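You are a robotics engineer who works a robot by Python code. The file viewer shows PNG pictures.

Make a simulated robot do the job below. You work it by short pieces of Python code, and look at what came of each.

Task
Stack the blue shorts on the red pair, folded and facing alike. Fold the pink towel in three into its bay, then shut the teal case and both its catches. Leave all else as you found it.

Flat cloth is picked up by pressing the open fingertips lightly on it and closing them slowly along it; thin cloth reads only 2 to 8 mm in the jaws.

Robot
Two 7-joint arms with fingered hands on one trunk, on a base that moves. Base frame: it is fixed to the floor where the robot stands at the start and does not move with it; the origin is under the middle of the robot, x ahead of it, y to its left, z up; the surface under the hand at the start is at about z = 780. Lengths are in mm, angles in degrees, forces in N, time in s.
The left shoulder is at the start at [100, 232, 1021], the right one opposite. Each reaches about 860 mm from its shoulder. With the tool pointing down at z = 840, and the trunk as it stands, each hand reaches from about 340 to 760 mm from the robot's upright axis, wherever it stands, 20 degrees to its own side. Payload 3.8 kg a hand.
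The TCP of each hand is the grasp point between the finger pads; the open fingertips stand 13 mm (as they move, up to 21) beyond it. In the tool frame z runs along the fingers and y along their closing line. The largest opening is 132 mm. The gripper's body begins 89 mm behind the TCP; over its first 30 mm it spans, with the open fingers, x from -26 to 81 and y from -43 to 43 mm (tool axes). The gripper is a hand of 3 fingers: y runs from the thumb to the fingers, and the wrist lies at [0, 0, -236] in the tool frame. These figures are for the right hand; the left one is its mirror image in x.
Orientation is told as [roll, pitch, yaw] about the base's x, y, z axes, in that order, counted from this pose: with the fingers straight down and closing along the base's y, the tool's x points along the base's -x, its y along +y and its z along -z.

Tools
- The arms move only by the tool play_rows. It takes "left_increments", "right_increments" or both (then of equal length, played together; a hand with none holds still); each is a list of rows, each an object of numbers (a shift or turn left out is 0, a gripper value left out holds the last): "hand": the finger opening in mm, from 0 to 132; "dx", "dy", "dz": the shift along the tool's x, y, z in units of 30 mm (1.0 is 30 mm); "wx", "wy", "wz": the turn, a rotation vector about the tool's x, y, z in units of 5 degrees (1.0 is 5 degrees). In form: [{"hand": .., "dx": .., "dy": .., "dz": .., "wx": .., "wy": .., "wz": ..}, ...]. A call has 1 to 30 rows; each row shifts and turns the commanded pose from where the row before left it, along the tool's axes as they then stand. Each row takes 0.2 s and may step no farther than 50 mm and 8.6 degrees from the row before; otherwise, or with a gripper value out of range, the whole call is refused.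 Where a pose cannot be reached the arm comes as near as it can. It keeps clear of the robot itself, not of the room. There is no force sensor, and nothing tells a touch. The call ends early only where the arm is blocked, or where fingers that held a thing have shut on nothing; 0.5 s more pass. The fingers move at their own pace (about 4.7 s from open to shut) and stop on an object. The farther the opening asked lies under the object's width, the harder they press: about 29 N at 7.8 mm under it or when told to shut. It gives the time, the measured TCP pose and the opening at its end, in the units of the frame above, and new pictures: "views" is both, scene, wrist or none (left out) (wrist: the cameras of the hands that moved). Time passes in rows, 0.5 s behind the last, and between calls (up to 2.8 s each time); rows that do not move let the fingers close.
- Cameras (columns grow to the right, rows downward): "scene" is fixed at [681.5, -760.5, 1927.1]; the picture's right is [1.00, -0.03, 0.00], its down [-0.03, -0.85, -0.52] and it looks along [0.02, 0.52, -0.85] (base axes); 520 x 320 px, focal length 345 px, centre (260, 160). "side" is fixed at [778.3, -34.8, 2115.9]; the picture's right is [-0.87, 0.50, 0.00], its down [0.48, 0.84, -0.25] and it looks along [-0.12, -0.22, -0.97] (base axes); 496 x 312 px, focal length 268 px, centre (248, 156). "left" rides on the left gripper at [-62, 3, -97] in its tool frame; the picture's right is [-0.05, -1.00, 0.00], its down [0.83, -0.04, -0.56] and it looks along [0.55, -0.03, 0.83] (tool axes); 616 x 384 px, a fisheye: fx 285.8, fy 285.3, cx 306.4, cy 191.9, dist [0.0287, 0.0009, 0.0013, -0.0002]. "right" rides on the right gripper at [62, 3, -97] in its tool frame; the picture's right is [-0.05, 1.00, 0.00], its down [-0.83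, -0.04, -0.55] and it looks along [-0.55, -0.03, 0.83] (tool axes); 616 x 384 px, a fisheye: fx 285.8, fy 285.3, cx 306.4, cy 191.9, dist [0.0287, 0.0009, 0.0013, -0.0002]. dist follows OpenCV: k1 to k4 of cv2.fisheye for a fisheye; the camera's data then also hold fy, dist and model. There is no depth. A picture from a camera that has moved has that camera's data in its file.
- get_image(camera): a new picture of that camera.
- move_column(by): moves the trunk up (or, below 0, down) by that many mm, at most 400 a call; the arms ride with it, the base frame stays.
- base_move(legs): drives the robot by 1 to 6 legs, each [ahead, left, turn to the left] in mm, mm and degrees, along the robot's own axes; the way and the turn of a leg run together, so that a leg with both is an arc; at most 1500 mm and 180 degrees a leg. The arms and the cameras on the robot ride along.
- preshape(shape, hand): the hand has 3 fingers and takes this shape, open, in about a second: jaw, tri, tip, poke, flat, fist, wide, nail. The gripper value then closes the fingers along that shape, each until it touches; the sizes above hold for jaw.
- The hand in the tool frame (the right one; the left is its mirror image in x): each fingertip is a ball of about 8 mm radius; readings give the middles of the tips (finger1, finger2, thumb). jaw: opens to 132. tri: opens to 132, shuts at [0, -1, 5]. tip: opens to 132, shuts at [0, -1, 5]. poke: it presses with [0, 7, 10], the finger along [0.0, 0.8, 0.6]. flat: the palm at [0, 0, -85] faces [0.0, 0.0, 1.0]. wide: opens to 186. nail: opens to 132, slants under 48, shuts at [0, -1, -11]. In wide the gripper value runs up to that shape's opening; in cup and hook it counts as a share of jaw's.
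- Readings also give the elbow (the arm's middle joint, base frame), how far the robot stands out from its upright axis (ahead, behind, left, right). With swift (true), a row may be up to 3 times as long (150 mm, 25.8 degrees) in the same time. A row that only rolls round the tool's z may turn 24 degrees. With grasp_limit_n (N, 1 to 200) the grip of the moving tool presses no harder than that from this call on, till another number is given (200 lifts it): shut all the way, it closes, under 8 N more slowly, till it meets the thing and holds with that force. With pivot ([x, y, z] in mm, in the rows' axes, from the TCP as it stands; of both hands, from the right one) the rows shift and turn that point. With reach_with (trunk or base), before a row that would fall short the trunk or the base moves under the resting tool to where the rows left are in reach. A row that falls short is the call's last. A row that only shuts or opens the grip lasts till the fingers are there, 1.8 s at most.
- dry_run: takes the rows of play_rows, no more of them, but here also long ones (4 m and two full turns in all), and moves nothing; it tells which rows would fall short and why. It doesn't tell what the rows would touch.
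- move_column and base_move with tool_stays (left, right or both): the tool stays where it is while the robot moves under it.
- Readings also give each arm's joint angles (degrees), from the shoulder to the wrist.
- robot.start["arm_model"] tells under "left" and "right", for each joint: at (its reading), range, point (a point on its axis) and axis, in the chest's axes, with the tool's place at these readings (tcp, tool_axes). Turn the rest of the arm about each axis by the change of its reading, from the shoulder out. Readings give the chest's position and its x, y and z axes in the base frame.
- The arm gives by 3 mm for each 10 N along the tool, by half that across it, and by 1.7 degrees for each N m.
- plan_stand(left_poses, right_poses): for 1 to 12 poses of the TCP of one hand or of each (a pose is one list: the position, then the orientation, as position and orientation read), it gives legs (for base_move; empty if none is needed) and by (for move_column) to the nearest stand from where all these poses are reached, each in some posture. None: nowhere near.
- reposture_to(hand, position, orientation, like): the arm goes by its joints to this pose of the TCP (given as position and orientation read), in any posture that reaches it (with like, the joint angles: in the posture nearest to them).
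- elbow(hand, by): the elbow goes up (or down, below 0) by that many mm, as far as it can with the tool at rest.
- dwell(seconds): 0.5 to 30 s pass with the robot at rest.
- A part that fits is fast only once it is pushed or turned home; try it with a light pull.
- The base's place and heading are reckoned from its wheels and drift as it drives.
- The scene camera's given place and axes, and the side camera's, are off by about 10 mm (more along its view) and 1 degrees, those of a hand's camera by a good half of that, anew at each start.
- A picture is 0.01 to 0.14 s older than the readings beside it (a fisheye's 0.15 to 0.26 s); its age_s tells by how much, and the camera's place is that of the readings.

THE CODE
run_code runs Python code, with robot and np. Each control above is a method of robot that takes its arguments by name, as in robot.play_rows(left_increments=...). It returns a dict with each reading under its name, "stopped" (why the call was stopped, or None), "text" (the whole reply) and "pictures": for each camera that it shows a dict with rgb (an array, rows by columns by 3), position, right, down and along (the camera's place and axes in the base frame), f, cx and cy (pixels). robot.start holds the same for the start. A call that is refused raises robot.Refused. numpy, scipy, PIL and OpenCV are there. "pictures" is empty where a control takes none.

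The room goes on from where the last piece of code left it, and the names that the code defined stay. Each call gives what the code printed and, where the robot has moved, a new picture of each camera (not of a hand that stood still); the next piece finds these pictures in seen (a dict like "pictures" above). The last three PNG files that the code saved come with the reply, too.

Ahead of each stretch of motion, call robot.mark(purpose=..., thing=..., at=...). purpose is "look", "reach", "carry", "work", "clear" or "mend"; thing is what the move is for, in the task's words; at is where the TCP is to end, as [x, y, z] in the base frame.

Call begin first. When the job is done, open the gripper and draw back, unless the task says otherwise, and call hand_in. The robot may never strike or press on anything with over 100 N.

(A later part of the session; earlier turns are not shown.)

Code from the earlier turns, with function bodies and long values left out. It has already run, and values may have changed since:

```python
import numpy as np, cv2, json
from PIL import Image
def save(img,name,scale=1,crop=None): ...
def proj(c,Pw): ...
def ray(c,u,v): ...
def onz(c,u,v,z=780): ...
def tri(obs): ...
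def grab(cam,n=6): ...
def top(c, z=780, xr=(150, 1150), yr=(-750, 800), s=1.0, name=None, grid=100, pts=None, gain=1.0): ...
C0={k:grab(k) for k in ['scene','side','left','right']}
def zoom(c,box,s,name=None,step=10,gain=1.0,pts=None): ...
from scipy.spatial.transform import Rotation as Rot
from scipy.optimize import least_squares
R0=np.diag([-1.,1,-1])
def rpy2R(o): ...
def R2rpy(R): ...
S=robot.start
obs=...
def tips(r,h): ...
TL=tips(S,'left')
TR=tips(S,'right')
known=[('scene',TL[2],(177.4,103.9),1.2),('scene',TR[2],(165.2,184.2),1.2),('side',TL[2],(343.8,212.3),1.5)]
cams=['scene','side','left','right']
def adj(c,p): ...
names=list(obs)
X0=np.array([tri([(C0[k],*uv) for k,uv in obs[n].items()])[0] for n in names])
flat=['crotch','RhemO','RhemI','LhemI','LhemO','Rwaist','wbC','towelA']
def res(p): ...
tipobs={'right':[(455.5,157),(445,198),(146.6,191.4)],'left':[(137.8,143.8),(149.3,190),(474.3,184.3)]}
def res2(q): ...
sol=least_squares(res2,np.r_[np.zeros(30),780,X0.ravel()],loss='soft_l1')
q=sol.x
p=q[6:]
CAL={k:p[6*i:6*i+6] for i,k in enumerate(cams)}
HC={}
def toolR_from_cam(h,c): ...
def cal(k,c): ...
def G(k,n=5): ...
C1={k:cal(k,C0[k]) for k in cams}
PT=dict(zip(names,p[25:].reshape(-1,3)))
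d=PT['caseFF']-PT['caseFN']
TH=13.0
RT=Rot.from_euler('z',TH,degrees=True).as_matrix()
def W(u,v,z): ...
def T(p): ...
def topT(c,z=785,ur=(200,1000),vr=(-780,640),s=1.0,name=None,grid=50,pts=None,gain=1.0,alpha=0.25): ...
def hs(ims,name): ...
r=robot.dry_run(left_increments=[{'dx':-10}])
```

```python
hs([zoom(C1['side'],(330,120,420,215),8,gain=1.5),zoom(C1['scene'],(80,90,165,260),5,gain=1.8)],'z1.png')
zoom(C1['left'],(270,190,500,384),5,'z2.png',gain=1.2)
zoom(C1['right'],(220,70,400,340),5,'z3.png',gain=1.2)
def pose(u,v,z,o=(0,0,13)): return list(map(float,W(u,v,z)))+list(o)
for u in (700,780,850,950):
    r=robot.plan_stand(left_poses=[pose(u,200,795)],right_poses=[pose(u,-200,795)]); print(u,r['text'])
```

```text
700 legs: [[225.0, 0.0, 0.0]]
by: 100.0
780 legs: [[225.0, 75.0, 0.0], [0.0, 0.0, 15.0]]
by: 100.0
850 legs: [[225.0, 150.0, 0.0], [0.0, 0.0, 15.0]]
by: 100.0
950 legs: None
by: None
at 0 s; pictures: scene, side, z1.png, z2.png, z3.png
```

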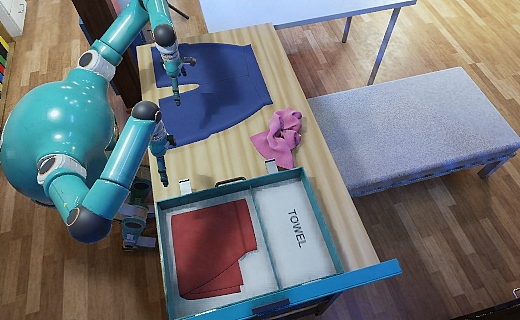

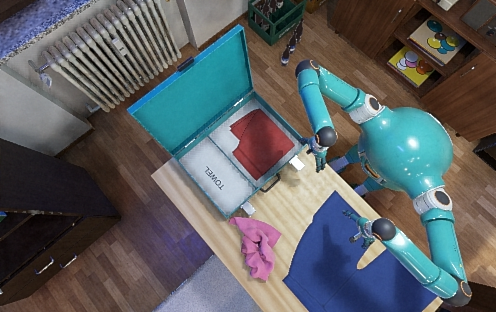

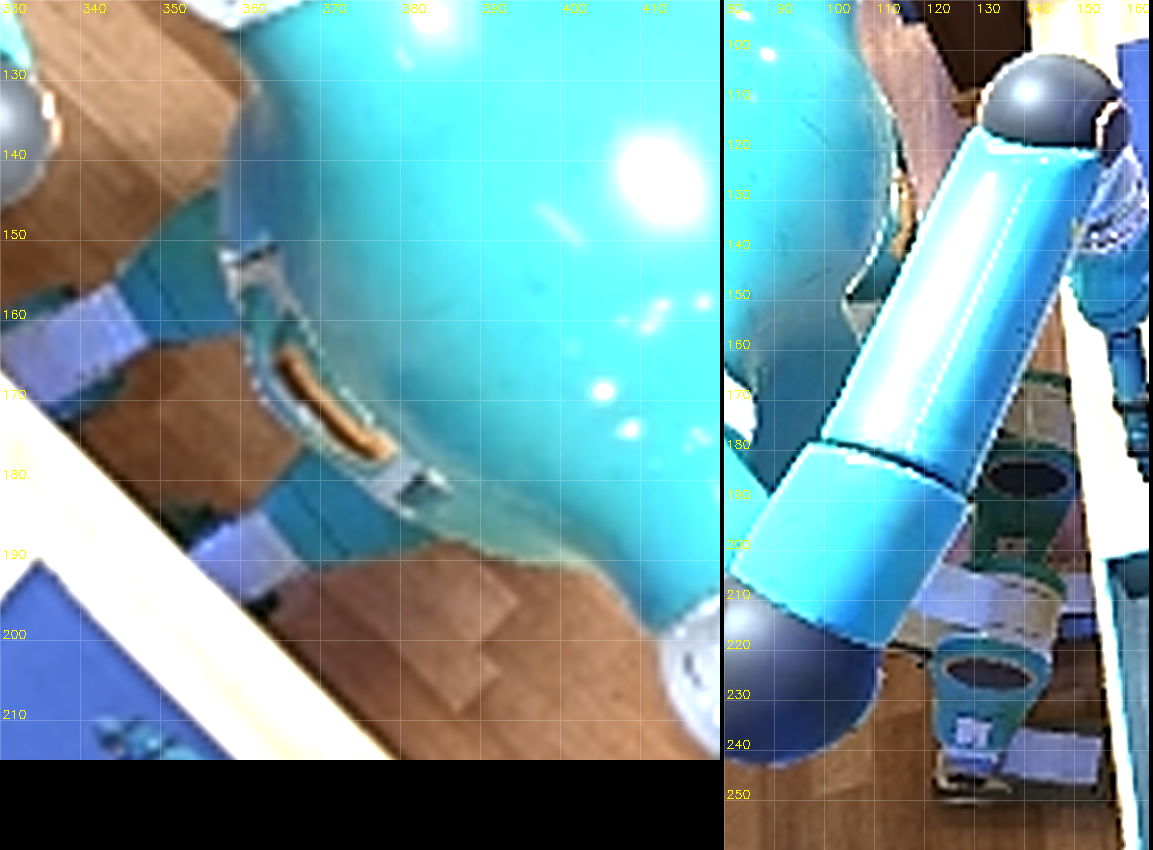

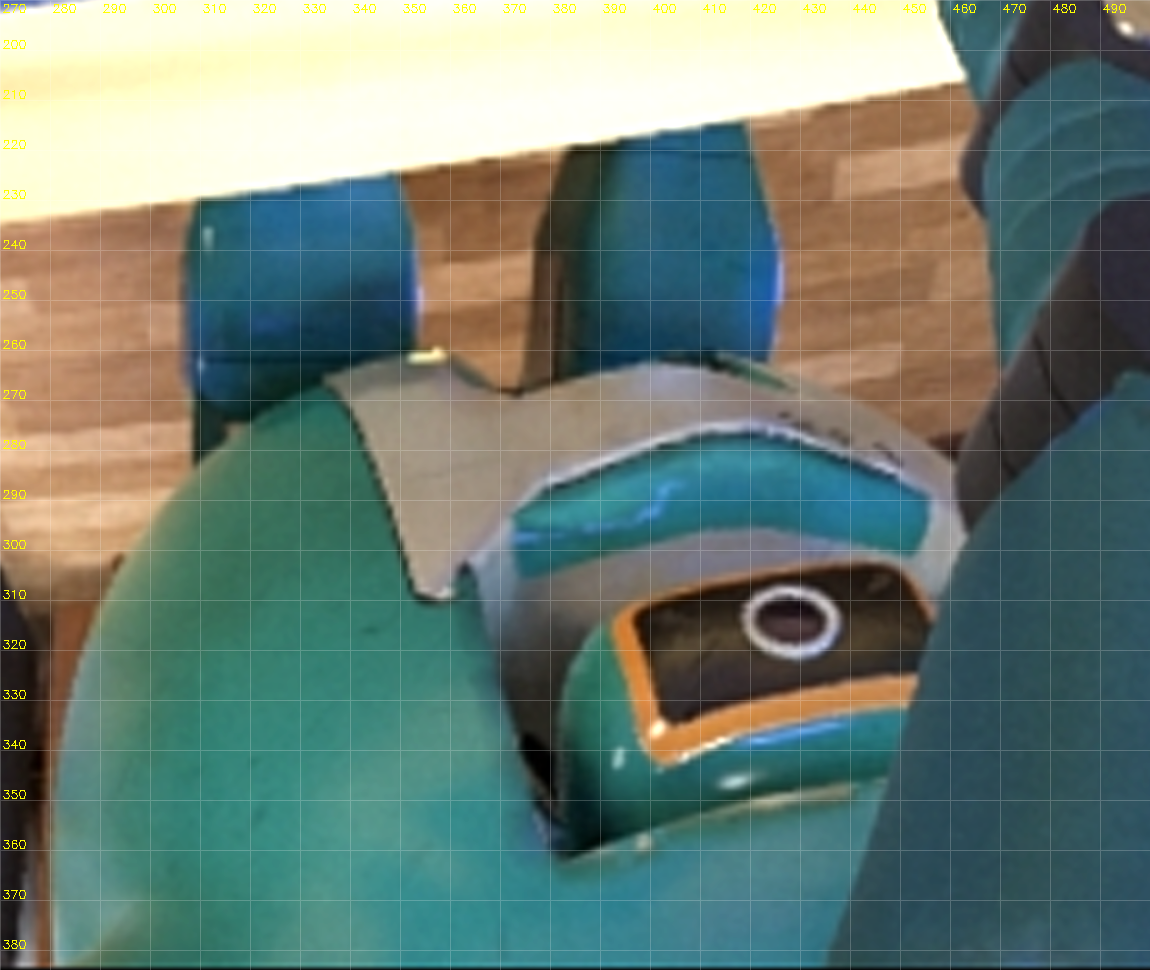

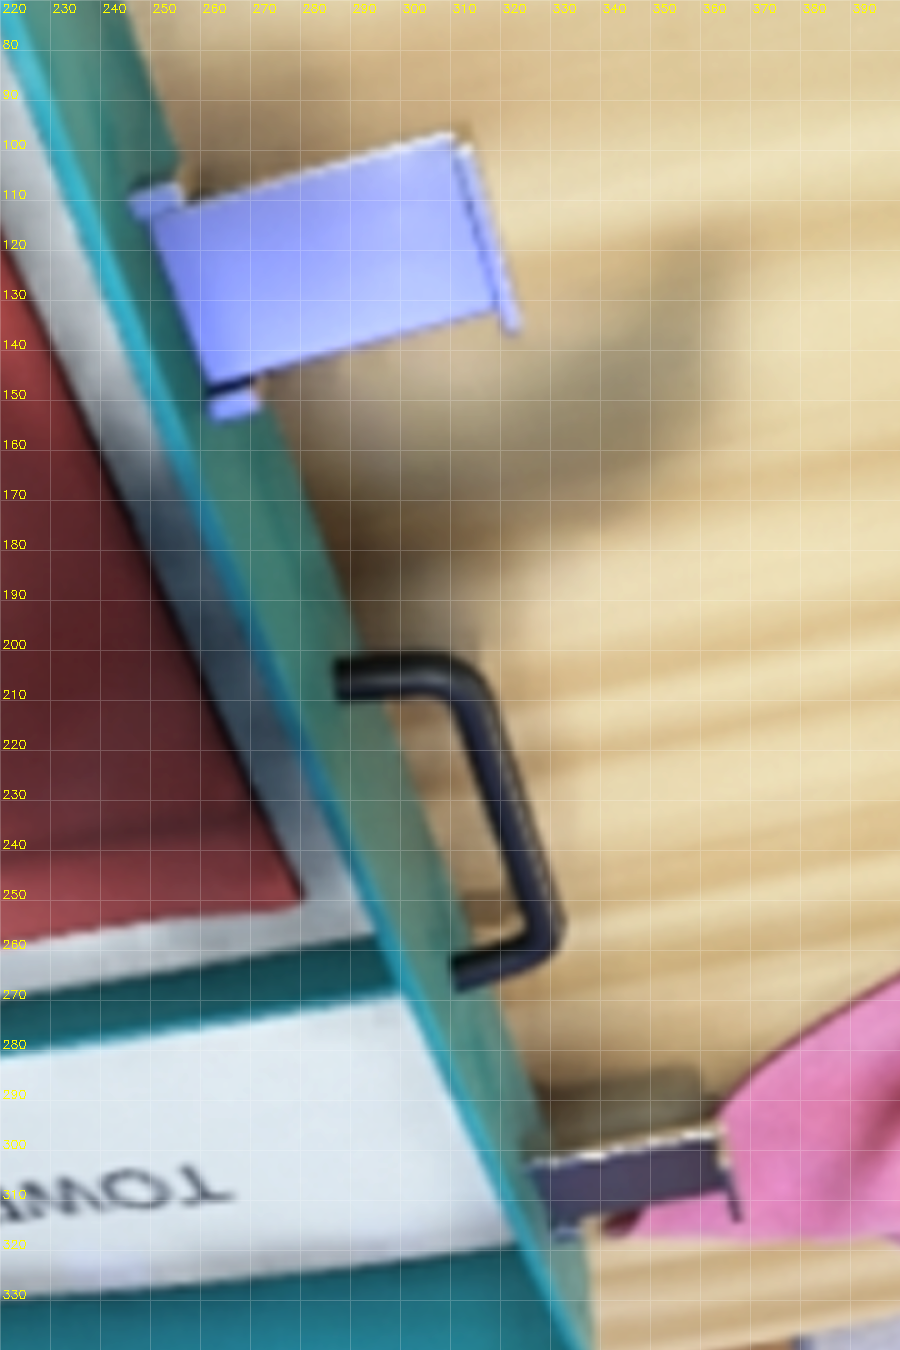

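```python
def t3(name,base=False,**kw):
    p,e=tri([(C1[k],*uv) for k,uv in kw.items()]); print(name,(p if base else T(p)).round(1),[x.tolist() for x in e]); return p
t3('orange TL',True,left=(402,341),side=(378,176))
t3('grey tip',True,left=(356,309),side=(385,181))
t3('visor low mid',True,left=(418,276),side=(367,175))
t3('knee L',True,left=(328,250),side=(372,186))
t3('knee R',True,left=(402,245),side=(351,155))
for uv in [(355,261),(410,261),(371,268),(418,276),(428,314),(425,349)]:
    d=ray(C1['left'],*uv); p0=C1['left']['position']; 
    print(uv,[ (p0+d*(y-p0[1])/d[1]).round(0).tolist() for y in (70,0)])
# catches
t3('near catch tip near',right=(312.5,99),scene=(178.5,181.6),side=(298.7,170))
t3('near catch tip far',right=(323,136),scene=(188.5,179),side=(304.3,165))
t3('near catch tip near b',right=(312.5,99),scene=(178.5,181.6))
t3('near catch tip far b',right=(323,136),scene=(188.5,179))
t3('near catch plate end near',right=(309,97),side=(304.3,165))
t3('near catch plate end far',right=(319,131),side=(298.7,170))
t3('near catch hinge near',right=(250,110),side=(296,156))
t3('near catch hinge far',right=(266,151),side=(289.5,162))
t3('far catch tip near',right=(364,296.5),scene=(264.8,161))
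t3('far catch tip far',right=(368,314),scene=(274.3,159))
t3('far catch hinge near',right=(327,302),side=(247,201.5))
t3('far catch hinge far',right=(333,316.5),side=(241,206.5))
t3('handle near root',right=(288,206),side=(277.5,175))
t3('handle far root',right=(311,264.5),side=(260.5,189))
t3('tab far top',scene=(288.3,298.3),side=(179.5,71.5))
t3('tab near top',scene=(251.5,308.5),side=(193.7,60))
zoom(C1['side'],(165,45,205,80),18,'z1.png',step=5); zoom(C1['scene'],(240,285,300,320),18,'z2.png',step=5,gain=1.5)
```

```text
orange TL [160.1  50.9 909.1] [[0.6, -0.4], [0.2, 0.1]]
grey tip [105.3  90.3 826.3] [[-1.6, 0.9], [-0.6, -0.3]]
visor low mid [169.7  19.1 825.8] [[-5.1, 5.4], [-2.3, -0.3]]
knee L [ 97.  107.4 682.3] [[7.0, -3.7], [2.6, 1.4]]
knee R [ 32.7 -88.5 582.3] [[8.2, -7.9], [4.8, 0.7]]
(355, 261) [[81.0, 70.0, 703.0], [-165.0, 0.0, 474.0]]
(410, 261) [[270.0, 70.0, 881.0], [147.0, 0.0, 767.0]]
(371, 268) [[157.0, 70.0, 789.0], [-39.0, 0.0, 614.0]]
(418, 276) [[275.0, 70.0, 904.0], [155.0, 0.0, 804.0]]
(428, 314) [[270.0, 70.0, 942.0], [147.0, -0.0, 866.0]]
(425, 349) [[248.0, 70.0, 963.0], [110.0, 0.0, 901.0]]
near catch tip near [ 366.4 -250.1  816. ] [[5.4, 4.4], [4.1, 1.8], [3.3, -2.1]]
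near catch tip far [ 379.8 -254.9  862.6] [[-4.6, -1.6], [-4.6, -1.6], [-3.2, 1.9]]
near catch tip near b [ 355.3 -252.4  838.1] [[0.6, 0.6], [-0.2, 0.1]]
near catch tip far b [ 392.1 -252.4  840. ] [[0.3, 0.3], [-0.1, 0.1]]
near catch plate end near [ 352.9 -253.8  834.5] [[1.9, -0.4], [-0.2, -0.3]]
near catch plate end far [ 389.7 -254.4  830.4] [[1.2, -0.3], [-0.2, -0.2]]
near catch hinge near [ 349.7 -312.1  832.8] [[0.4, -0.0], [-0.0, -0.1]]
near catch hinge far [ 394.9 -312.   833. ] [[0.1, 0.0], [-0.0, -0.0]]
far catch tip near [ 677.  -250.6  829.9] [[2.1, 1.2], [-0.2, 1.0]]
far catch tip far [ 713.6 -253.   839.2] [[0.1, 0.0], [-0.0, 0.0]]
far catch hinge near [ 677.6 -313.6  824. ] [[0.6, -0.1], [-0.1, -0.2]]
far catch hinge far [ 714.8 -313.4  831. ] [[-0.4, 0.1], [0.1, 0.1]]
handle near root [ 478.8 -311.4  816.6] [[4.1, -0.4], [-0.5, -0.9]]
handle far root [ 588.2 -315.2  816. ] [[1.5, -0.2], [-0.2, -0.4]]
tab far top [ 566.9 -794.2 1249. ] [[-1.6, -0.2], [-0.7, 0.2]]
tab near top [ 497.8 -793.9 1251.1] [[-1.0, -0.1], [-0.5, 0.2]]
at 0 s; pictures: z1.png, z2.png
```

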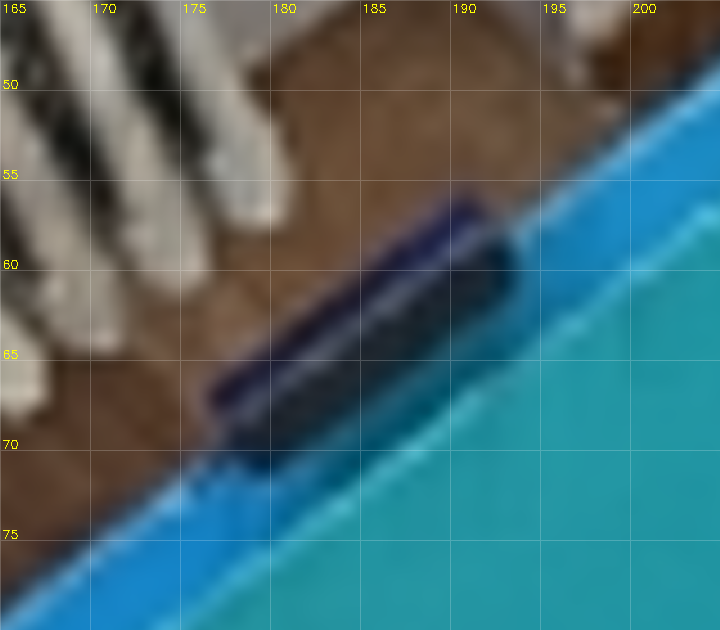

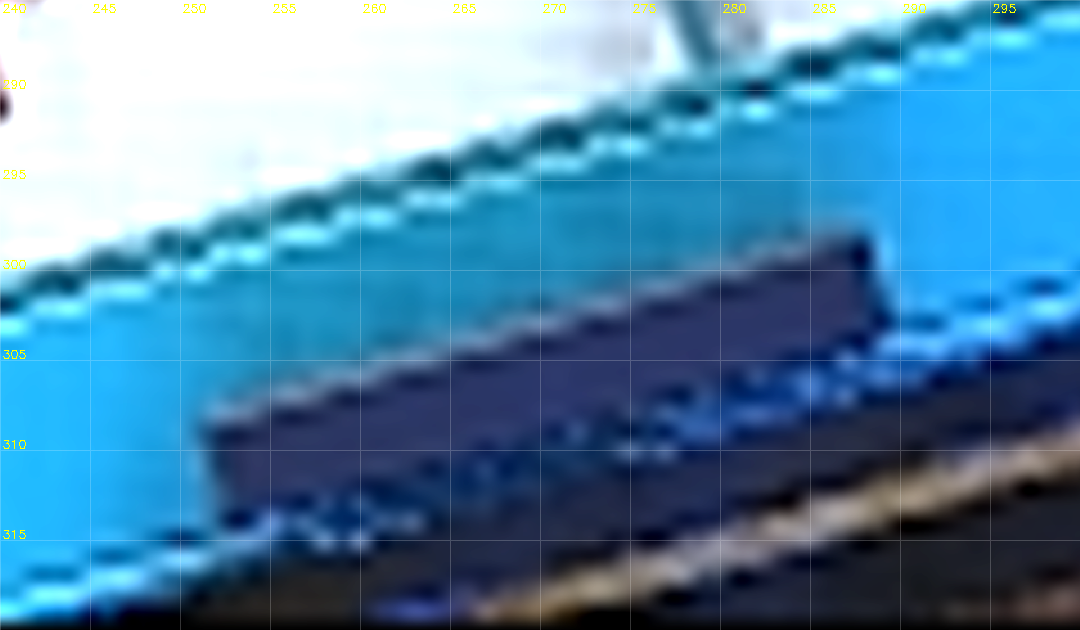

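```python
hs([zoom(C1['scene'],(50,0,220,130),5,gain=2.0),zoom(C1['left'],(0,150,110,384),3,gain=1.8,step=20),zoom(C1['side'],(420,250,496,312),6,gain=2.0)],'z1.png')
for uv in [(128,114),(141,108),(118,95)]: print(uv,T(onz(C1['scene'],*uv,0)).round(0))
AM=S['arm_model']
def fk(h,qd):
    m=AM[h]; Rm=np.eye(3); t=np.zeros(3); pts=[]; axs=[]
    for i in range(7):
        a=np.array(m['axis'][i]); a/=np.linalg.norm(a); p=np.array(m['point'][i])
        pts.append(Rm@p+t); axs.append(Rm@a)
        Ri=Rot.from_rotvec(a*np.radians(qd[i]-m['at'][i])).as_matrix()
        t=t+Rm@(p-Ri@p); Rm=Rm@Ri
    return Rm@np.array(m['tcp'])+t, Rm@np.array(m['tool_axes']).T, np.array(pts), np.array(axs)
def chest(r): return np.array(r['chest position']), np.array(r['chest axes']).T
cp,cR=chest(S)
for h in('left','right'):
    p,R,pts,axs=fk(h,S[h+'_joint angles']); print(h,(cp+cR@p).round(1),R2rpy(cR@R).round(1),(cp+pts@cR.T).round(0).tolist())
```

```text
(128, 114) [-24. 897.   0.]
(141, 108) [ 71. 929.   0.]
(118, 95) [ -85. 1104.    0.]
left [403.8 173.3 964.3] [-0.1 -0.2 -0.1] [[71.0, 174.0, 998.0], [100.0, 232.0, 1021.0], [155.0, 304.0, 1056.0], [302.0, 450.0, 1149.0], [351.0, 367.0, 1176.0], [403.0, 173.0, 1201.0], [403.0, 173.0, 1146.0]]
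right [ 400.6 -177.2  987.9] [-0.2  0.5  0. ] [[71.0, -174.0, 998.0], [99.0, -232.0, 1023.0], [151.0, -303.0, 1063.0], [292.0, -448.0, 1167.0], [343.0, -368.0, 1196.0], [403.0, -176.0, 1224.0], [402.0, -177.0, 1169.0]]
at 0 s; pictures: z1.png
```

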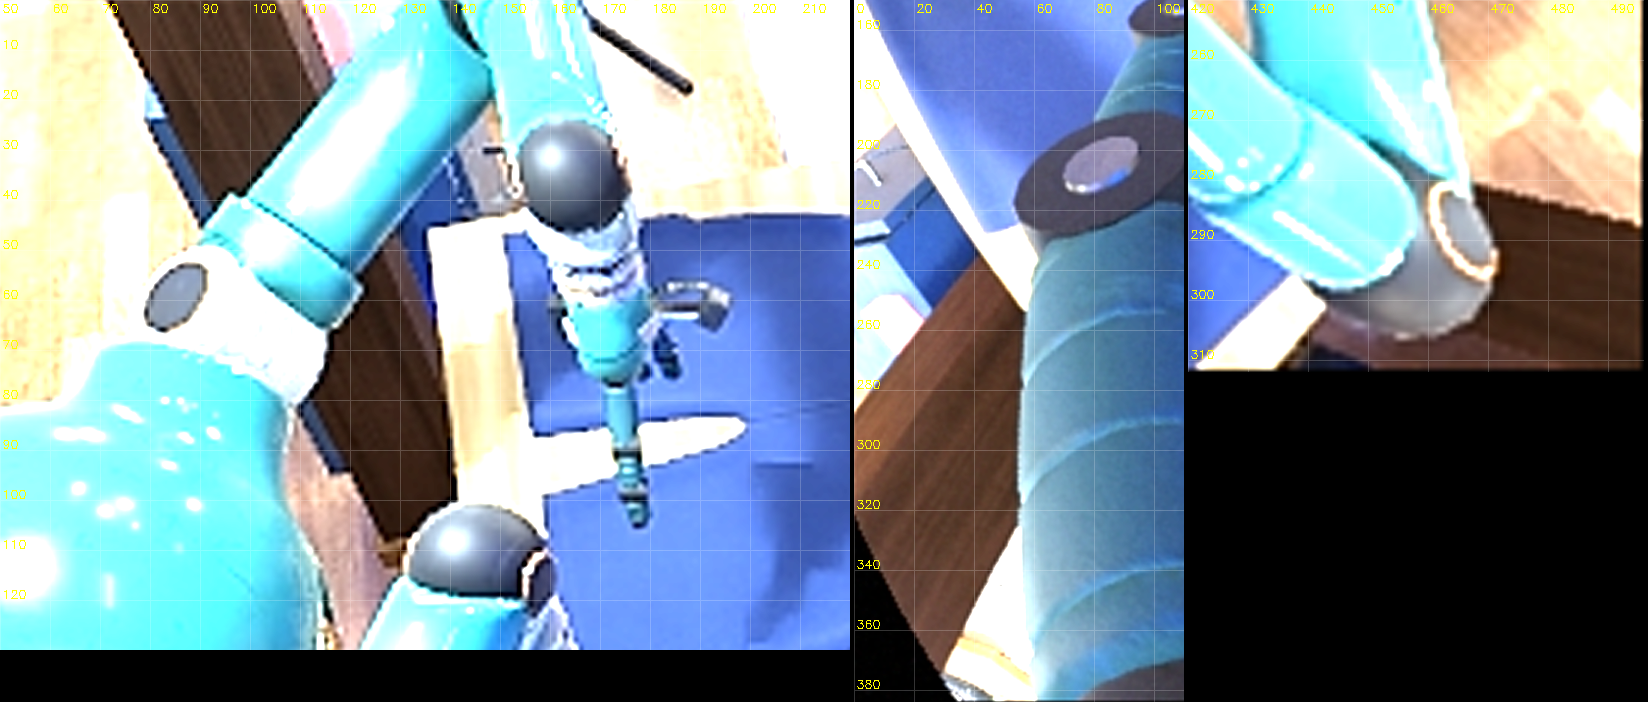

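```python
pc,e=tri([(C1['side'],408,150),(C1['scene'],57,142)]); print('torso',pc.round(0),e, 46/268*((pc-C1['side']['position'])@C1['side']['along']))
TORSO=cR.T@(pc-cp)
def Rz(a): return Rot.from_euler('z',a,degrees=True).as_matrix()
def ori(yaw=0,tilt=0,az=0):
    """T-frame tool orientation: yaw about z, then fingers leaned by tilt toward azimuth az"""
    ax=np.array([np.sin(np.radians(az)),-np.cos(np.radians(az)),0])
    return Rot.from_rotvec(ax*np.radians(tilt)).as_matrix()@Rz(yaw)@R0
def chestT(b,cpl=None,cRl=None):
    cpl=np.array([51.1,0,1008.9]) if cpl is None else cpl; cRl=cR if cRl is None else cRl
    return np.array([b[0],b[1],0])+Rz(b[2])@cpl, Rz(b[2])@cRl
def ik(h,q,p,R,ch,it=60):
    c,Rc=ch; pt=Rc.T@(np.asarray(p)-c); Rt=Rc.T@R; q=np.array(q,float); rg=np.array(AM[h]['range'])
    for i in range(it):
        pp,RR,pts,axs=fk(h,q); e=np.r_[(pt-pp)/300,Rot.from_matrix(Rt@RR.T).as_rotvec()]
        if np.linalg.norm(e)<2e-4: break
        J=np.vstack([np.cross(axs,pp-pts).T/300,axs.T])
        w=np.clip(np.minimum(q-rg[:,0],rg[:,1]-q)/15,0.03,1); Wm=np.diag(w)
        dq=Wm@J.T@np.linalg.solve(J@Wm@J.T+1e-3*np.eye(6),e); n=np.abs(dq).max()
        q=np.clip(q+np.degrees(dq*min(1,0.15/n)),rg[:,0],rg[:,1])
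    pp,RR,pts,axs=fk(h,q)
    return q,np.linalg.norm(pt-pp),np.degrees(Rot.from_matrix(Rt@RR.T).magnitude())
def links(h,q,ch):
    c,Rc=ch; pp,RR,pts,axs=fk(h,q); P=c+pts@Rc.T; tcp=c+Rc@pp; R=Rc@RR; sx=1 if h=='right' else -1
    return [(P[1],P[3],55),(P[3],P[5],48),(P[5],tcp+R@[0,0,-100],45),(tcp+R@[0,0,-80],tcp+R@[0,0,-15],32),(tcp+R@[sx*30,0,-105],tcp+R@[sx*65,0,-105],20)]
def segd(a,b,c,d):
    t=np.linspace(0,1,13)[:,None]; A=a+(b-a)*t; B=c+(d-c)*t
    return np.sqrt(((A[:,None]-B[None])**2).sum(-1)).min()
def clear2(La,Lb): return min(segd(a,b,c,d)-r-s for a,b,r in La for c,d,s in Lb)
def cleart(L,ch):
    c=ch[0]+ch[1]@TORSO; return min(segd(a,b,c,c)-r-200 for a,b,r in L[1:])
def interp(p0,R_0,p1,R_1,s):
    return np.asarray(p0)+(np.asarray(p1)-np.asarray(p0))*s, Rot.from_rotvec(Rot.from_matrix(R_1@R_0.T).as_rotvec()*s).as_matrix()@R_0
def simto(h,q,p,R,ch,n=8):
    pp,RR,_,_=fk(h,q); p0=ch[0]+ch[1]@pp; R_0=ch[1]@RR
    for s in np.linspace(0,1,n+1)[1:]: q,ep,er=ik(h,q,*interp(p0,R_0,p,R,s),ch)
    return q,ep,er
def report(tag,Q,ch,errs):
    L={h:links(h,Q[h],ch) for h in Q}
    print(tag,'arms %.0f'%clear2(L['left'],L['right']),'torso %.0f %.0f'%(cleart(L['left'],ch),cleart(L['right'],ch)))
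    for h in Q: print('   ',h,'err',np.round(errs[h],1),'q',Q[h].round(0).tolist(),'elbow',L[h][0][1].round(0).tolist())
def simseq(seq,Q=None):
    Q=Q or {h:np.array(S[h+'_joint angles']) for h in('left','right')}
    for tag,b,tg in seq:
        ch=chestT(b); errs={h:(0,0) for h in Q}
        for h in tg: Q[h],ep,er=simto(h,Q[h],*tg[h],ch); errs[h]=(ep,er)
        report(tag,Q,ch,errs)
    return Q
b1=(45,270,15); b2=(45,-130,35)
simseq([('grip',b1,{'left':((345,535,795),ori(0)),'right':((778,425,795),ori(0,8,0))}),
('lift',b1,{'left':((352,420,960),ori(0)),'right':((778,360,910),ori(0,12,0))}),
('over',b2,{'left':((352,80,960),ori(0)),'right':((778,140,910),ori(0,15,60))}),
('down',b2,{'left':((345,-35,800),ori(0,10,90)),'right':((778,80,800),ori(0,25,80))})]);
```

```text
torso [-76.  23. 847.] [array([-0., -0.]), array([ 0., -0.])] 225.09422457644456
grip arms 225 torso 221 299
    left err [0. 0.] q [123.0, 81.0, -85.0, 141.0, -83.0, 79.0, -19.0] elbow [223.0, 803.0, 1086.0]
    right err [20.4  1.9] q [127.0, 17.0, -92.0, 16.0, 101.0, -81.0, -48.0] elbow [479.0, 235.0, 1026.0]
lift arms 174 torso 203 346
    left err [0. 0.] q [146.0, 61.0, -73.0, 125.0, -56.0, 91.0, -7.0] elbow [289.0, 712.0, 1175.0]
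    right err [0. 0.] q [136.0, 30.0, -92.0, 29.0, 101.0, -88.0, -47.0] elbow [495.0, 179.0, 1096.0]
over arms 165 torso 237 377
    left err [0. 0.] q [144.0, 48.0, -73.0, 111.0, -62.0, 93.0, -28.0] elbow [189.0, 329.0, 1165.0]
    right err [0. 0.] q [132.0, 43.0, -88.0, 31.0, 106.0, -83.0, -38.0] elbow [542.0, -125.0, 1090.0]
down arms 85 torso 150 404
    left err [0. 0.] q [142.0, 18.0, -87.0, 111.0, -78.0, 83.0, -5.0] elbow [288.0, 206.0, 1115.0]
    right err [0. 0.] q [116.0, 65.0, -84.0, 64.0, 109.0, -61.0, -34.0] elbow [583.0, -257.0, 1039.0]
at 0 s; pictures: none, as the robot has not moved
```

```python
def cleart(L,ch):
    c=ch[0]+ch[1]@TORSO; return min(segd(a,b,c,c)-r-228 for a,b,r in L[1:])
TORSO=cR.T@(np.array([-76,0,847.])-cp)
for b1,b2 in [((45,210,40),(45,-80,40))]:
  Q=simseq([('pre',b1,{'left':((345,535,850),ori(0)),'right':((778,425,850),ori(0,6,0))}),
  ('grip',b1,{'left':((345,535,795),ori(0)),'right':((778,425,795),ori(0,6,0))}),
  ('lift',b1,{'left':((350,395,950),ori(0)),'right':((776,392,890),ori(0,10,0))}),
  ('over',b2,{'left':((350,105,950),ori(0)),'right':((776,102,890),ori(0,10,0))}),
  ('down',b2,{'left':((345,-35,800),ori(0,10,90)),'right':((778,80,800),ori(0,25,80))})]);
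```

```text
pre arms 272 torso 258 359
    left err [0. 0.] q [130.0, 56.0, -80.0, 114.0, -76.0, 86.0, -44.0] elbow [117.0, 729.0, 1098.0]
    right err [0. 0.] q [128.0, 57.0, -94.0, 49.0, 102.0, -86.0, -31.0] elbow [574.0, 185.0, 1080.0]
grip arms 272 torso 250 355
    left err [0. 0.] q [125.0, 54.0, -84.0, 115.0, -83.0, 82.0, -43.0] elbow [123.0, 732.0, 1070.0]
    right err [0. 0.] q [123.0, 56.0, -94.0, 51.0, 102.0, -80.0, -30.0] elbow [579.0, 183.0, 1056.0]
lift arms 186 torso 190 372
    left err [0. 0.] q [145.0, 38.0, -73.0, 107.0, -63.0, 92.0, -28.0] elbow [187.0, 645.0, 1163.0]
    right err [0. 0.] q [132.0, 66.0, -94.0, 62.0, 99.0, -87.0, -26.0] elbow [578.0, 138.0, 1107.0]
over arms 186 torso 190 372
    left err [0. 0.] q [145.0, 38.0, -73.0, 107.0, -63.0, 92.0, -28.0] elbow [187.0, 355.0, 1163.0]
    right err [0. 0.] q [132.0, 66.0, -94.0, 62.0, 99.0, -87.0, -26.0] elbow [578.0, -152.0, 1107.0]
down arms 30 torso 99 373
    left err [0. 0.] q [146.0, 6.0, -86.0, 100.0, -76.0, 82.0, -8.0] elbow [277.0, 203.0, 1115.0]
    right err [0. 0.] q [114.0, 83.0, -88.0, 77.0, 112.0, -57.0, -34.0] elbow [586.0, -257.0, 1058.0]
at 0 s; pictures: none, as the robot has not moved
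```

```python
LAST=dict(S)
def upd(r,show=True):
    for k,v in r.items():
        if k not in('pictures','text'): LAST[k]=v
    if show: status(r)
    return r
DR=np.zeros(3)  # drift: told(T) = Rz(DR[2]) true(T) + DR[:2]
def told(p): return Rz(DR[2])@np.asarray(p,float)+np.array([DR[0],DR[1],0])
def true(p): return Rz(-DR[2])@(np.asarray(p,float)-np.array([DR[0],DR[1],0]))
def baseT():
    x,y,a=LAST['robot x, y, heading']; p=true(T([x,y,0])); return np.array([p[0],p[1],a-TH-DR[2]])
def poseT(h,r=None):
    r=r or LAST; return true(T(r[h+'_position'])), Rz(-DR[2])@RT.T@rpy2R(r[h+'_orientation'])
def tipsT(h):
    p,R=poseT(h); return p+np.array(LAST[h+'_fingertips'])@R.T
def status(r):
    print('t',LAST['time_s'],'stopped',r.get('stopped'),'base',baseT().round(1),'chest z',LAST['chest position'][2])
    for h in('left','right'):
        p,R=poseT(h); print(' ',h,p.round(1),'rpy',R2rpy(R).round(1),'gap',LAST[h+'_finger_gap'],'q',np.round(LAST[h+'_joint angles']).astype(int).tolist(),'elb',true(T(LAST[h+'_elbow'])).round(0))
def leg(b0,b1):
    th=np.radians(b1[2]-b0[2]); d=(Rz(-b0[2])@np.array([b1[0]-b0[0],b1[1]-b0[1],0]))[:2]
    if abs(th)>1e-4:
        V=np.array([[np.sin(th)/th,-(1-np.cos(th))/th],[(1-np.cos(th))/th,np.sin(th)/th]]); d=np.linalg.solve(V,d)
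    return [float(d[0]),float(d[1]),float(b1[2]-b0[2])]
def mark(purpose,thing,p): robot.mark(purpose=purpose,thing=thing,at=[float(x) for x in RT@told(p)])
B1=(36,215,40)
l=leg(baseT(),B1); print(baseT(),l)
mark('reach','blue shorts',(345,535,805))
r=upd(robot.base_move(legs=[[x/2 for x in l]])); print(r['text'])
```

```text
[  3.03571107   1.14649827 -13.1       ] [84.80433525313458, 207.67356487430345, 53.1]
t 1.8 stopped None base [42.9 98.1 13.1] chest z 1008.9
  left [396.6 361.9 964.3] rpy [ 0.  -0.3 13. ] gap 131.9 q [142, 80, -76, 121, -60, 97, -15] elb [ 234.  609. 1149.]
  right [473.4  19.5 988.3] rpy [-0.2  0.4 13.2] gap 131.9 q [148, 80, -81, 118, 124, -98, -17] elb [ 430. -269. 1167.]
time_s: 1.8
left_position: [305.0, 441.8, 964.3]
left_orientation: [0.0, -0.3, 26.0]
left_finger_gap: 131.9
left_shape: jaw
left_fingertips: [[-12.1, 74.2, 5.8], [11.6, 73.9, 5.5], [0.0, -74.8, 4.2]]
left_joint angles: [141.6, 79.5, -76.5, 121.2, -60.0, 97.0, -15.2]
left_elbow: [91.1, 646.0, 1148.9]
right_position: [456.9, 125.5, 988.3]
right_orientation: [-0.2, 0.4, 26.2]
right_finger_gap: 131.9
right_shape: jaw
right_fingertips: [[12.2, 74.0, 5.1], [-11.6, 74.3, 4.4], [0.1, -75.1, 4.7]]
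right_joint angles: [148.4, 79.9, -81.3, 118.5, 123.7, -98.3, -17.3]
right_elbow: [479.0, -165.0, 1167.0]
trunk travel left (down, up): [-308.0, 174.0]
robot x, y, heading: [19.7, 105.2, 26.1]
stands out: [490.0, 290.0, 510.0, 510.0]
chest position: [67.3, 131.7, 1008.9]
chest axes: [[0.7607, 0.3741, -0.5304], [-0.4408, 0.8976, 0.0009], [0.4764, 0.2332, 0.8477]]
at 2 s; pictures: scene, right, left, side
```

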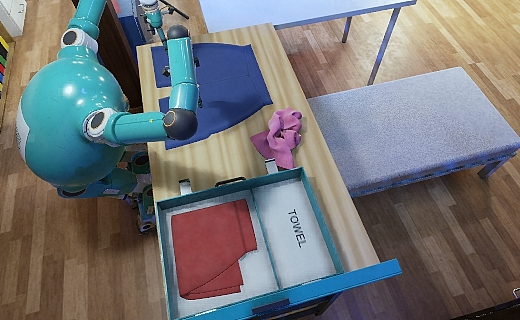

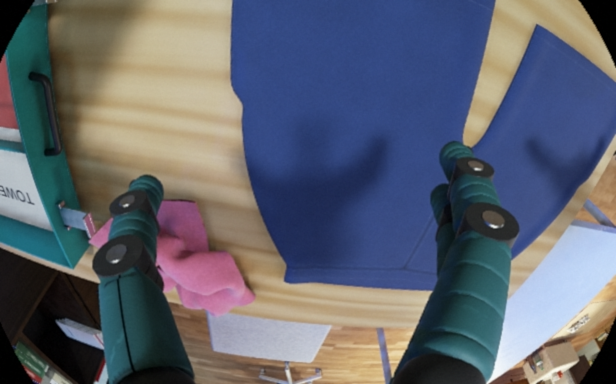

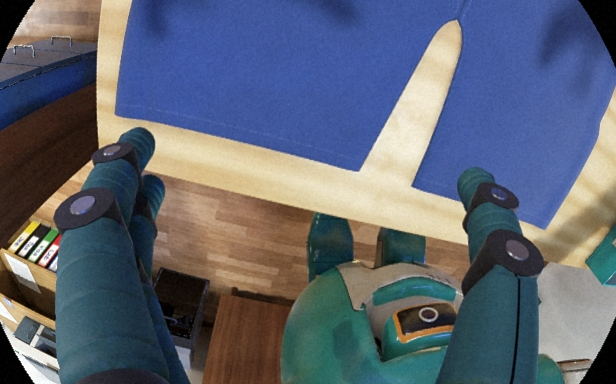

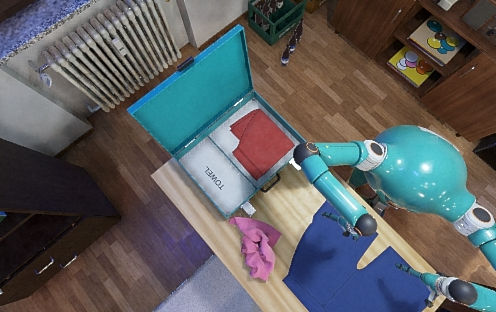

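```python
C2={k:G(k) for k in cams}; L2=dict(LAST)
r=upd(robot.base_move(legs=[leg(baseT(),B1)]))
C3={k:G(k) for k in cams}; L3=dict(LAST)
hs([topT(C2['left'],ur=(200,600),vr=(-100,640),s=1),topT(C2['right'],ur=(300,1000),vr=(-400,640),s=1)],'z1.png')
hs([topT(C3['left'],ur=(200,600),vr=(-100,640),s=1),topT(C3['right'],ur=(300,1000),vr=(-400,640),s=1)],'z2.png')
```

```text
t 3.7 stopped None base [ 35.4 220.9  40.1] chest z 1009.0
  left [233.5 609.6 964.6] rpy [ 0.  -0.3 39.9] gap 131.9 q [142, 80, -76, 121, -60, 97, -15] elb [ -23.  757. 1149.]
  right [456.4 339.1 988.4] rpy [-0.2  0.4 40.1] gap 131.9 q [148, 80, -81, 118, 124, -98, -17] elb [ 547.   63. 1167.]
at 4 s; pictures: scene, right, left, side, z1.png, z2.png
```

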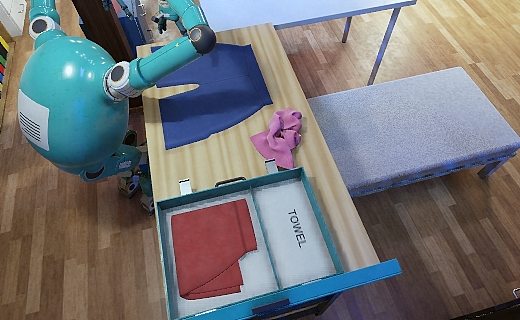

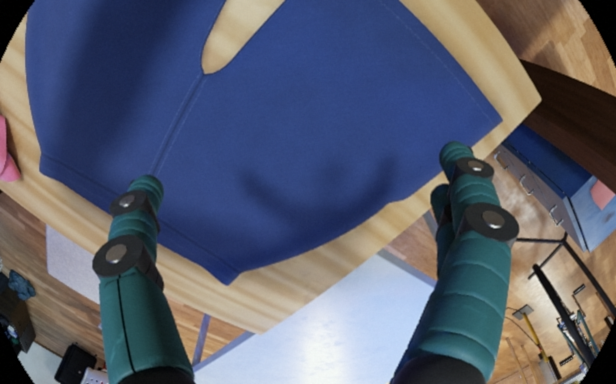

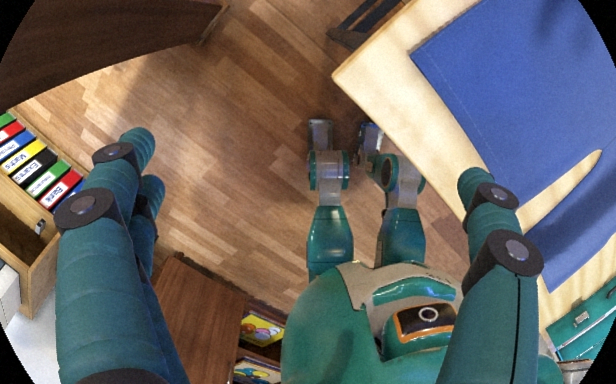

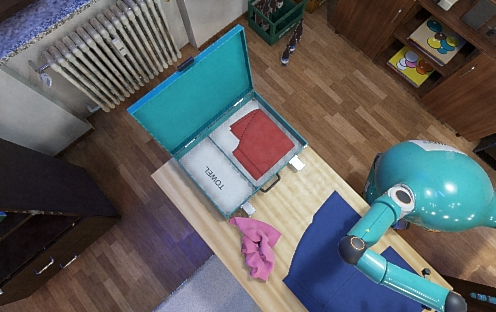

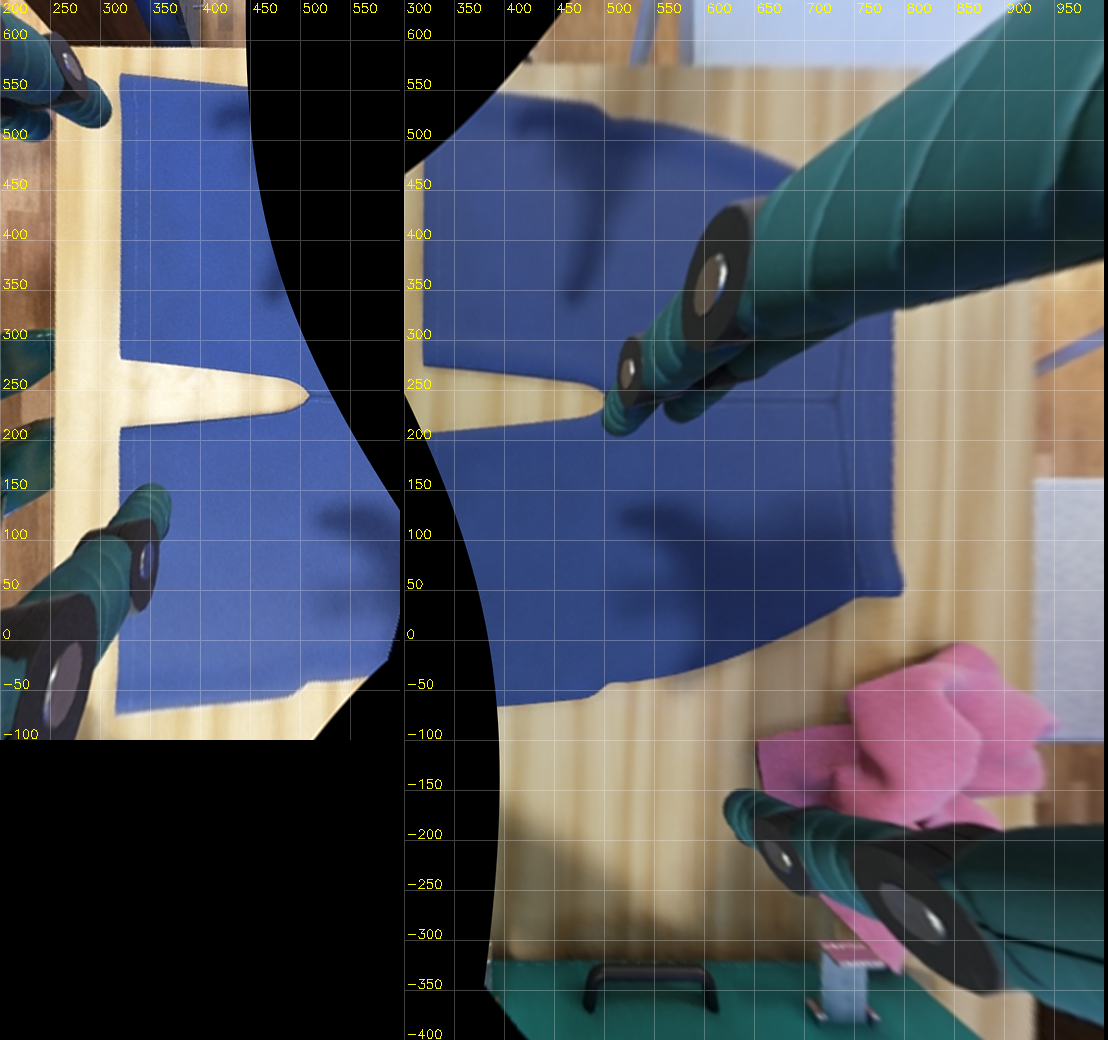

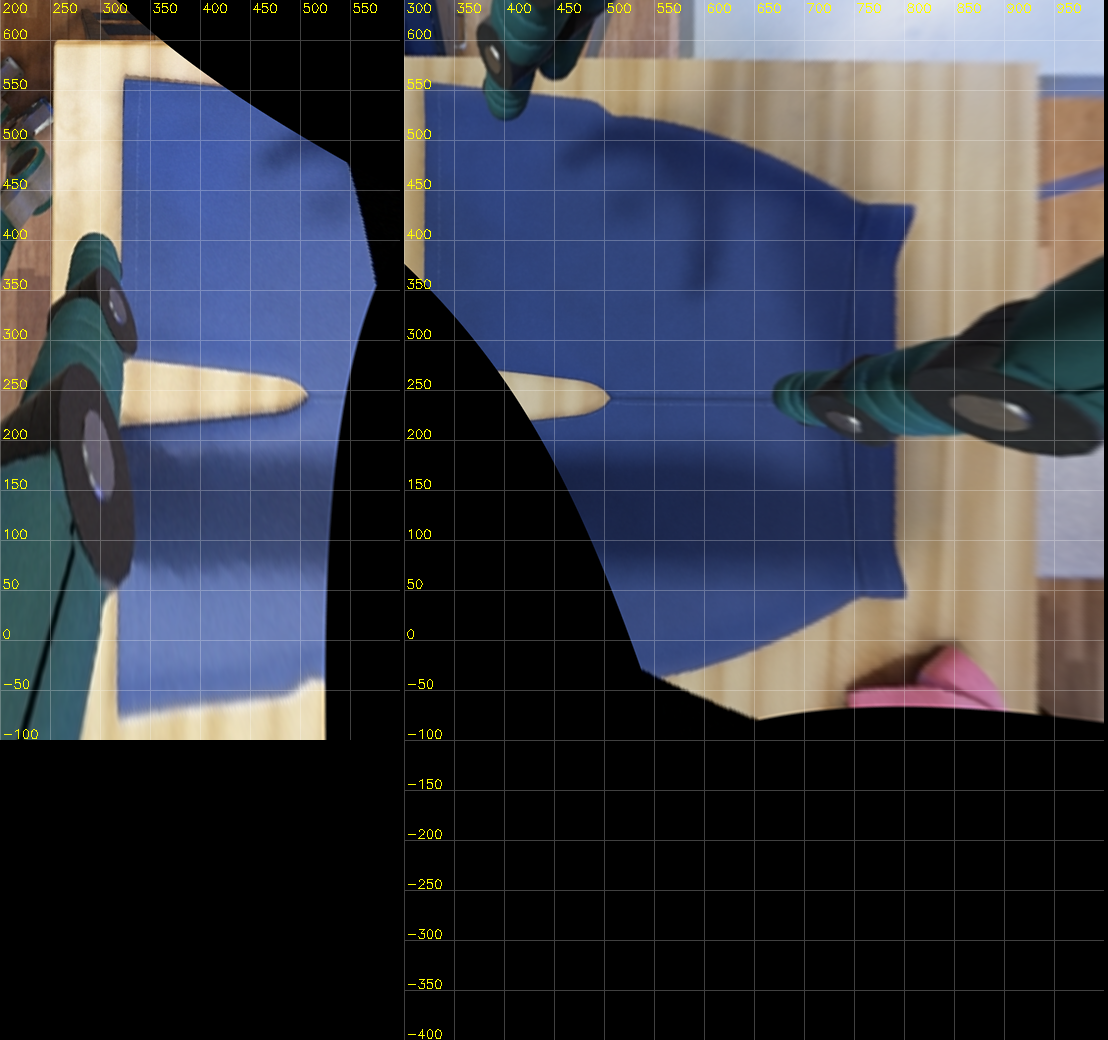

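```python
def uncal(k,c):
    # raw camera from the calibrated one
    if k in('scene','side'): d=dict(C0[k]); d['rgb']=c['rgb']; return d
    R=toolR_from_cam(k,c); d=adj(c,np.r_[0,0,0,-R@HC[k][1]]); R=toolR_from_cam(k,d); d['position']=c['position']-R@HC[k][0]; return d
RAW={'L0':C0['left'],'R0':C0['right'],'L2':uncal('left',C2['left']),'R2':uncal('right',C2['right']),'L3':uncal('left',C3['left']),'R3':uncal('right',C3['right'])}
def mp(c,u,v,z=785): return tuple(proj(c,W(u,v,z)))
O={n:{({'left':'L0','right':'R0'}.get(k,k)):uv for k,uv in o.items()} for n,o in obs.items()}
def add(n,key,uv): O.setdefault(n,{})[key]=uv
for n,uv in dict(LhemO=(321,567),LhemI=(320,281),RhemI=(320,213),RhemO=(315,-75),crotch=(509,245)).items(): add(n,'L2',mp(C2['left'],*uv))
for n,uv in dict(LhemI=(319,274),wbC=(733,240),Rwaist=(799,45),towelA=(652,-100)).items(): add(n,'R2',mp(C2['right'],*uv))
for n,uv in dict(LhemO=(324,563),LhemI=(324,281),RhemI=(320,215),crotch=(508,245),tabFL=(254,599)).items(): add(n,'L3',mp(C3['left'],*uv))
for n,uv in dict(LhemO=(320,557),crotch=(506,242),wbC=(735,241),Lwaist=(811,435),Rwaist=(802,41),tabBL=(934,577)).items(): add(n,'R3',mp(C3['right'],*uv))
add('tabFL','scene',(135.6,45.7)); add('tabBL','scene',(270.7,21.9)); add('Lwaist','scene',(250.3,43.4)); add('tabFL','R3',(541.5,99))
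N2=list(O); keys=list(RAW)
def mkcams(q):
    cs={'scene':adj(C0['scene'],q[0:6]),'side':adj(C0['side'],q[6:12])}
    for i,k in enumerate(keys):
        h='left' if k[0]=='L' else 'right'; m=q[12:18] if h=='left' else q[18:24]
        R=toolR_from_cam(h,RAW[k]); c=adj(RAW[k],np.r_[R@m[:3],R@m[3:]])
        cs[k+'t']=c
        c=dict(c); c['position']=c['position']+q[24:27 ] if h=='left' else c['position']+q[27:30]
        if k[1]!='0':
            d=q[30:33] if k[1]=='2' else q[33:36]; Rr=Rz(-d[2]); 
            c['position']=Rr@(c['position']-RT@np.array([d[0],d[1],0]))
            for a in('right','down','along'): c[a]=Rr@c[a]
        cs[k]=c
    return cs
def res3(q):
    cs=mkcams(q); zt=q[36]; X=q[37:].reshape(-1,3)
    r=list(q[:12]/np.tile([8,8,8,.8,.8,.8],2))+list(q[12:24]/np.tile([5,5,5,.6,.6,.6],2))+list(q[24:30]/2.2)+list(q[30:33]/[4,4,.4])+list((q[33:36]-q[30:33])/[4,4,.4])
    r+=list(((proj(cs['L0t'],TL)-tipobs['left'])/1.5).ravel())+list(((proj(cs['R0t'],TR)-tipobs['right'])/1.5).ravel())
    for n,x in zip(N2,X):
        for k,uv in O[n].items(): r+=list((proj(cs[k],x)-uv)/(0.5 if k in('scene','side') else 1.0))
        if n in('crotch','wbC','towelA'): r.append((x[2]-zt-3)/1.5)
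        if 'hem' in n: r.append((x[2]-zt-5)/3)
        if n in('tabFL','tabBL','caseFNb'): r.append((x[2]-zt)/1)
    r.append((X[N2.index('caseFN')][2]-X[N2.index('caseFF')][2])/1); r.append((zt-780)/6)
    for (k,x,uv,s),o in zip(known,[q[24:27],q[27:30],q[24:27]]): r+=list((proj(cs[k],x+o)-uv)/s)
    return np.array(r)
cs=mkcams(np.zeros(37)); X0=np.array([tri([(cs[k],*uv) for k,uv in O[n].items()])[0] for n in N2])
sol=least_squares(res3,np.r_[np.zeros(36),781,X0.ravel()],loss='soft_l1'); q=sol.x
print('cost',sol.cost,'zt',q[36]); print(q[:24].reshape(4,6).round(2)); print(q[24:36].reshape(4,3).round(2))
cs=mkcams(q); PT2=dict(zip(N2,q[37:].reshape(-1,3)))
for n in N2: print(n,T(PT2[n]).round(1),{k:(proj(cs[k],PT2[n])-uv).round(1).tolist() for k,uv in O[n].items()})
```

```text
cost 23.61377207750334 zt 781.3867341505655
[[ 2.53 -0.82 -1.52  0.54  0.64 -0.5 ]
 [ 1.46 -0.45 -6.35 -0.93  0.03  0.02]
 [ 5.05  1.15  3.    0.07  0.29 -0.  ]
 [ 7.51  6.23 -5.33 -0.23 -0.68  0.04]]
[[-0.07 -1.3  -2.15]
 [-0.22  1.46  3.39]
 [-2.56 -2.04 -0.28]
 [-2.59 -2.63 -0.36]]
crotch [507.8 248.4 783.5] {'scene': [0.2, -0.1], 'side': [-0.0, -0.4], 'L0': [-0.3, 0.2], 'L2': [0.1, 0.2], 'L3': [0.5, -0.3], 'R3': [0.0, -0.0]}
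RhemO [318.3 -64.5 789.4] {'side': [-0.1, -0.0], 'L0': [-0.3, -0.1], 'R0': [-0.2, -0.2], 'L2': [0.1, -0.1]}
RhemI [319.6 215.6 784.2] {'scene': [-0.1, 0.0], 'L0': [-0.1, -0.1], 'L2': [-0.1, 0.0], 'L3': [0.4, 0.3]}
LhemI [320.9 283.9 785.6] {'scene': [-0.2, 0.2], 'L0': [-0.3, -0.1], 'L2': [0.3, -0.6], 'R2': [0.2, 0.3], 'L3': [-0.6, 1.3]}
LhemO [320.5 566.5 786.5] {'scene': [-0.3, -0.5], 'L0': [0.8, -0.5], 'L2': [0.1, 0.2], 'L3': [-0.0, 0.1], 'R3': [-0.3, 0.7]}
Rwaist [797.6  50.5 790.3] {'scene': [0.2, -0.1], 'side': [0.1, 0.2], 'R2': [-0.0, -0.2], 'R3': [-0.2, -0.4]}
wbC [738.5 248.6 784.9] {'scene': [-0.1, 0.1], 'side': [-0.4, -0.2], 'R2': [0.2, -0.2], 'R3': [0.4, 0.4]}
towelA [656.3 -94.6 784.9] {'scene': [0.1, 0.3], 'side': [0.1, 0.1], 'R2': [0.2, -0.1]}
redW1 [ 571.6 -359.1  795.8] {'scene': [-0.2, 0.1], 'side': [-0.0, 0.5], 'R0': [-0.2, 0.2]}
redW2 [ 564.9 -550.   796.3] {'scene': [0.0, -0.3], 'side': [-0.2, 0.4], 'R0': [-1.3, -0.4]}
redF1 [ 304.8 -355.6  799.3] {'scene': [0.2, 0.0], 'side': [0.5, 1.2], 'R0': [-0.6, -0.1]}
caseFN [ 268.6 -316.4  853.1] {'scene': [-0.1, 0.1], 'side': [1.0, -0.7], 'R0': [0.3, 0.5]}
caseFF [ 797.5 -318.1  853.2] {'scene': [0.1, 0.1], 'side': [-0.1, -0.3], 'R0': [0.9, -0.2]}
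caseFNb [ 267.7 -315.6  781.9] {'R0': [-0.4, -0.0], 'L0': [-1.6, -0.5]}
lidFo [ 795.3 -805.3 1242.7] {'scene': [0.1, -0.0], 'side': [0.2, -0.0]}
lidFi [ 796.2 -777.6 1245.8] {'scene': [-0.2, 0.0], 'side': [-0.3, 0.1]}
divF [ 600.1 -326.4  820.4] {'scene': [0.0, 0.0], 'side': [0.0, -0.0]}
tabFL [250.9 600.1 780.8] {'L3': [0.3, 0.4], 'scene': [0.0, -0.0], 'R3': [0.6, 0.9]}
Lwaist [795.7 437.3 799.2] {'R3': [0.0, 0.1], 'scene': [-0.0, 0.1]}
tabBL [943.8 589.7 781.5] {'R3': [0.2, -0.1], 'scene': [0.1, 0.1]}
at 4 s; pictures: none, as the robot has not moved
```

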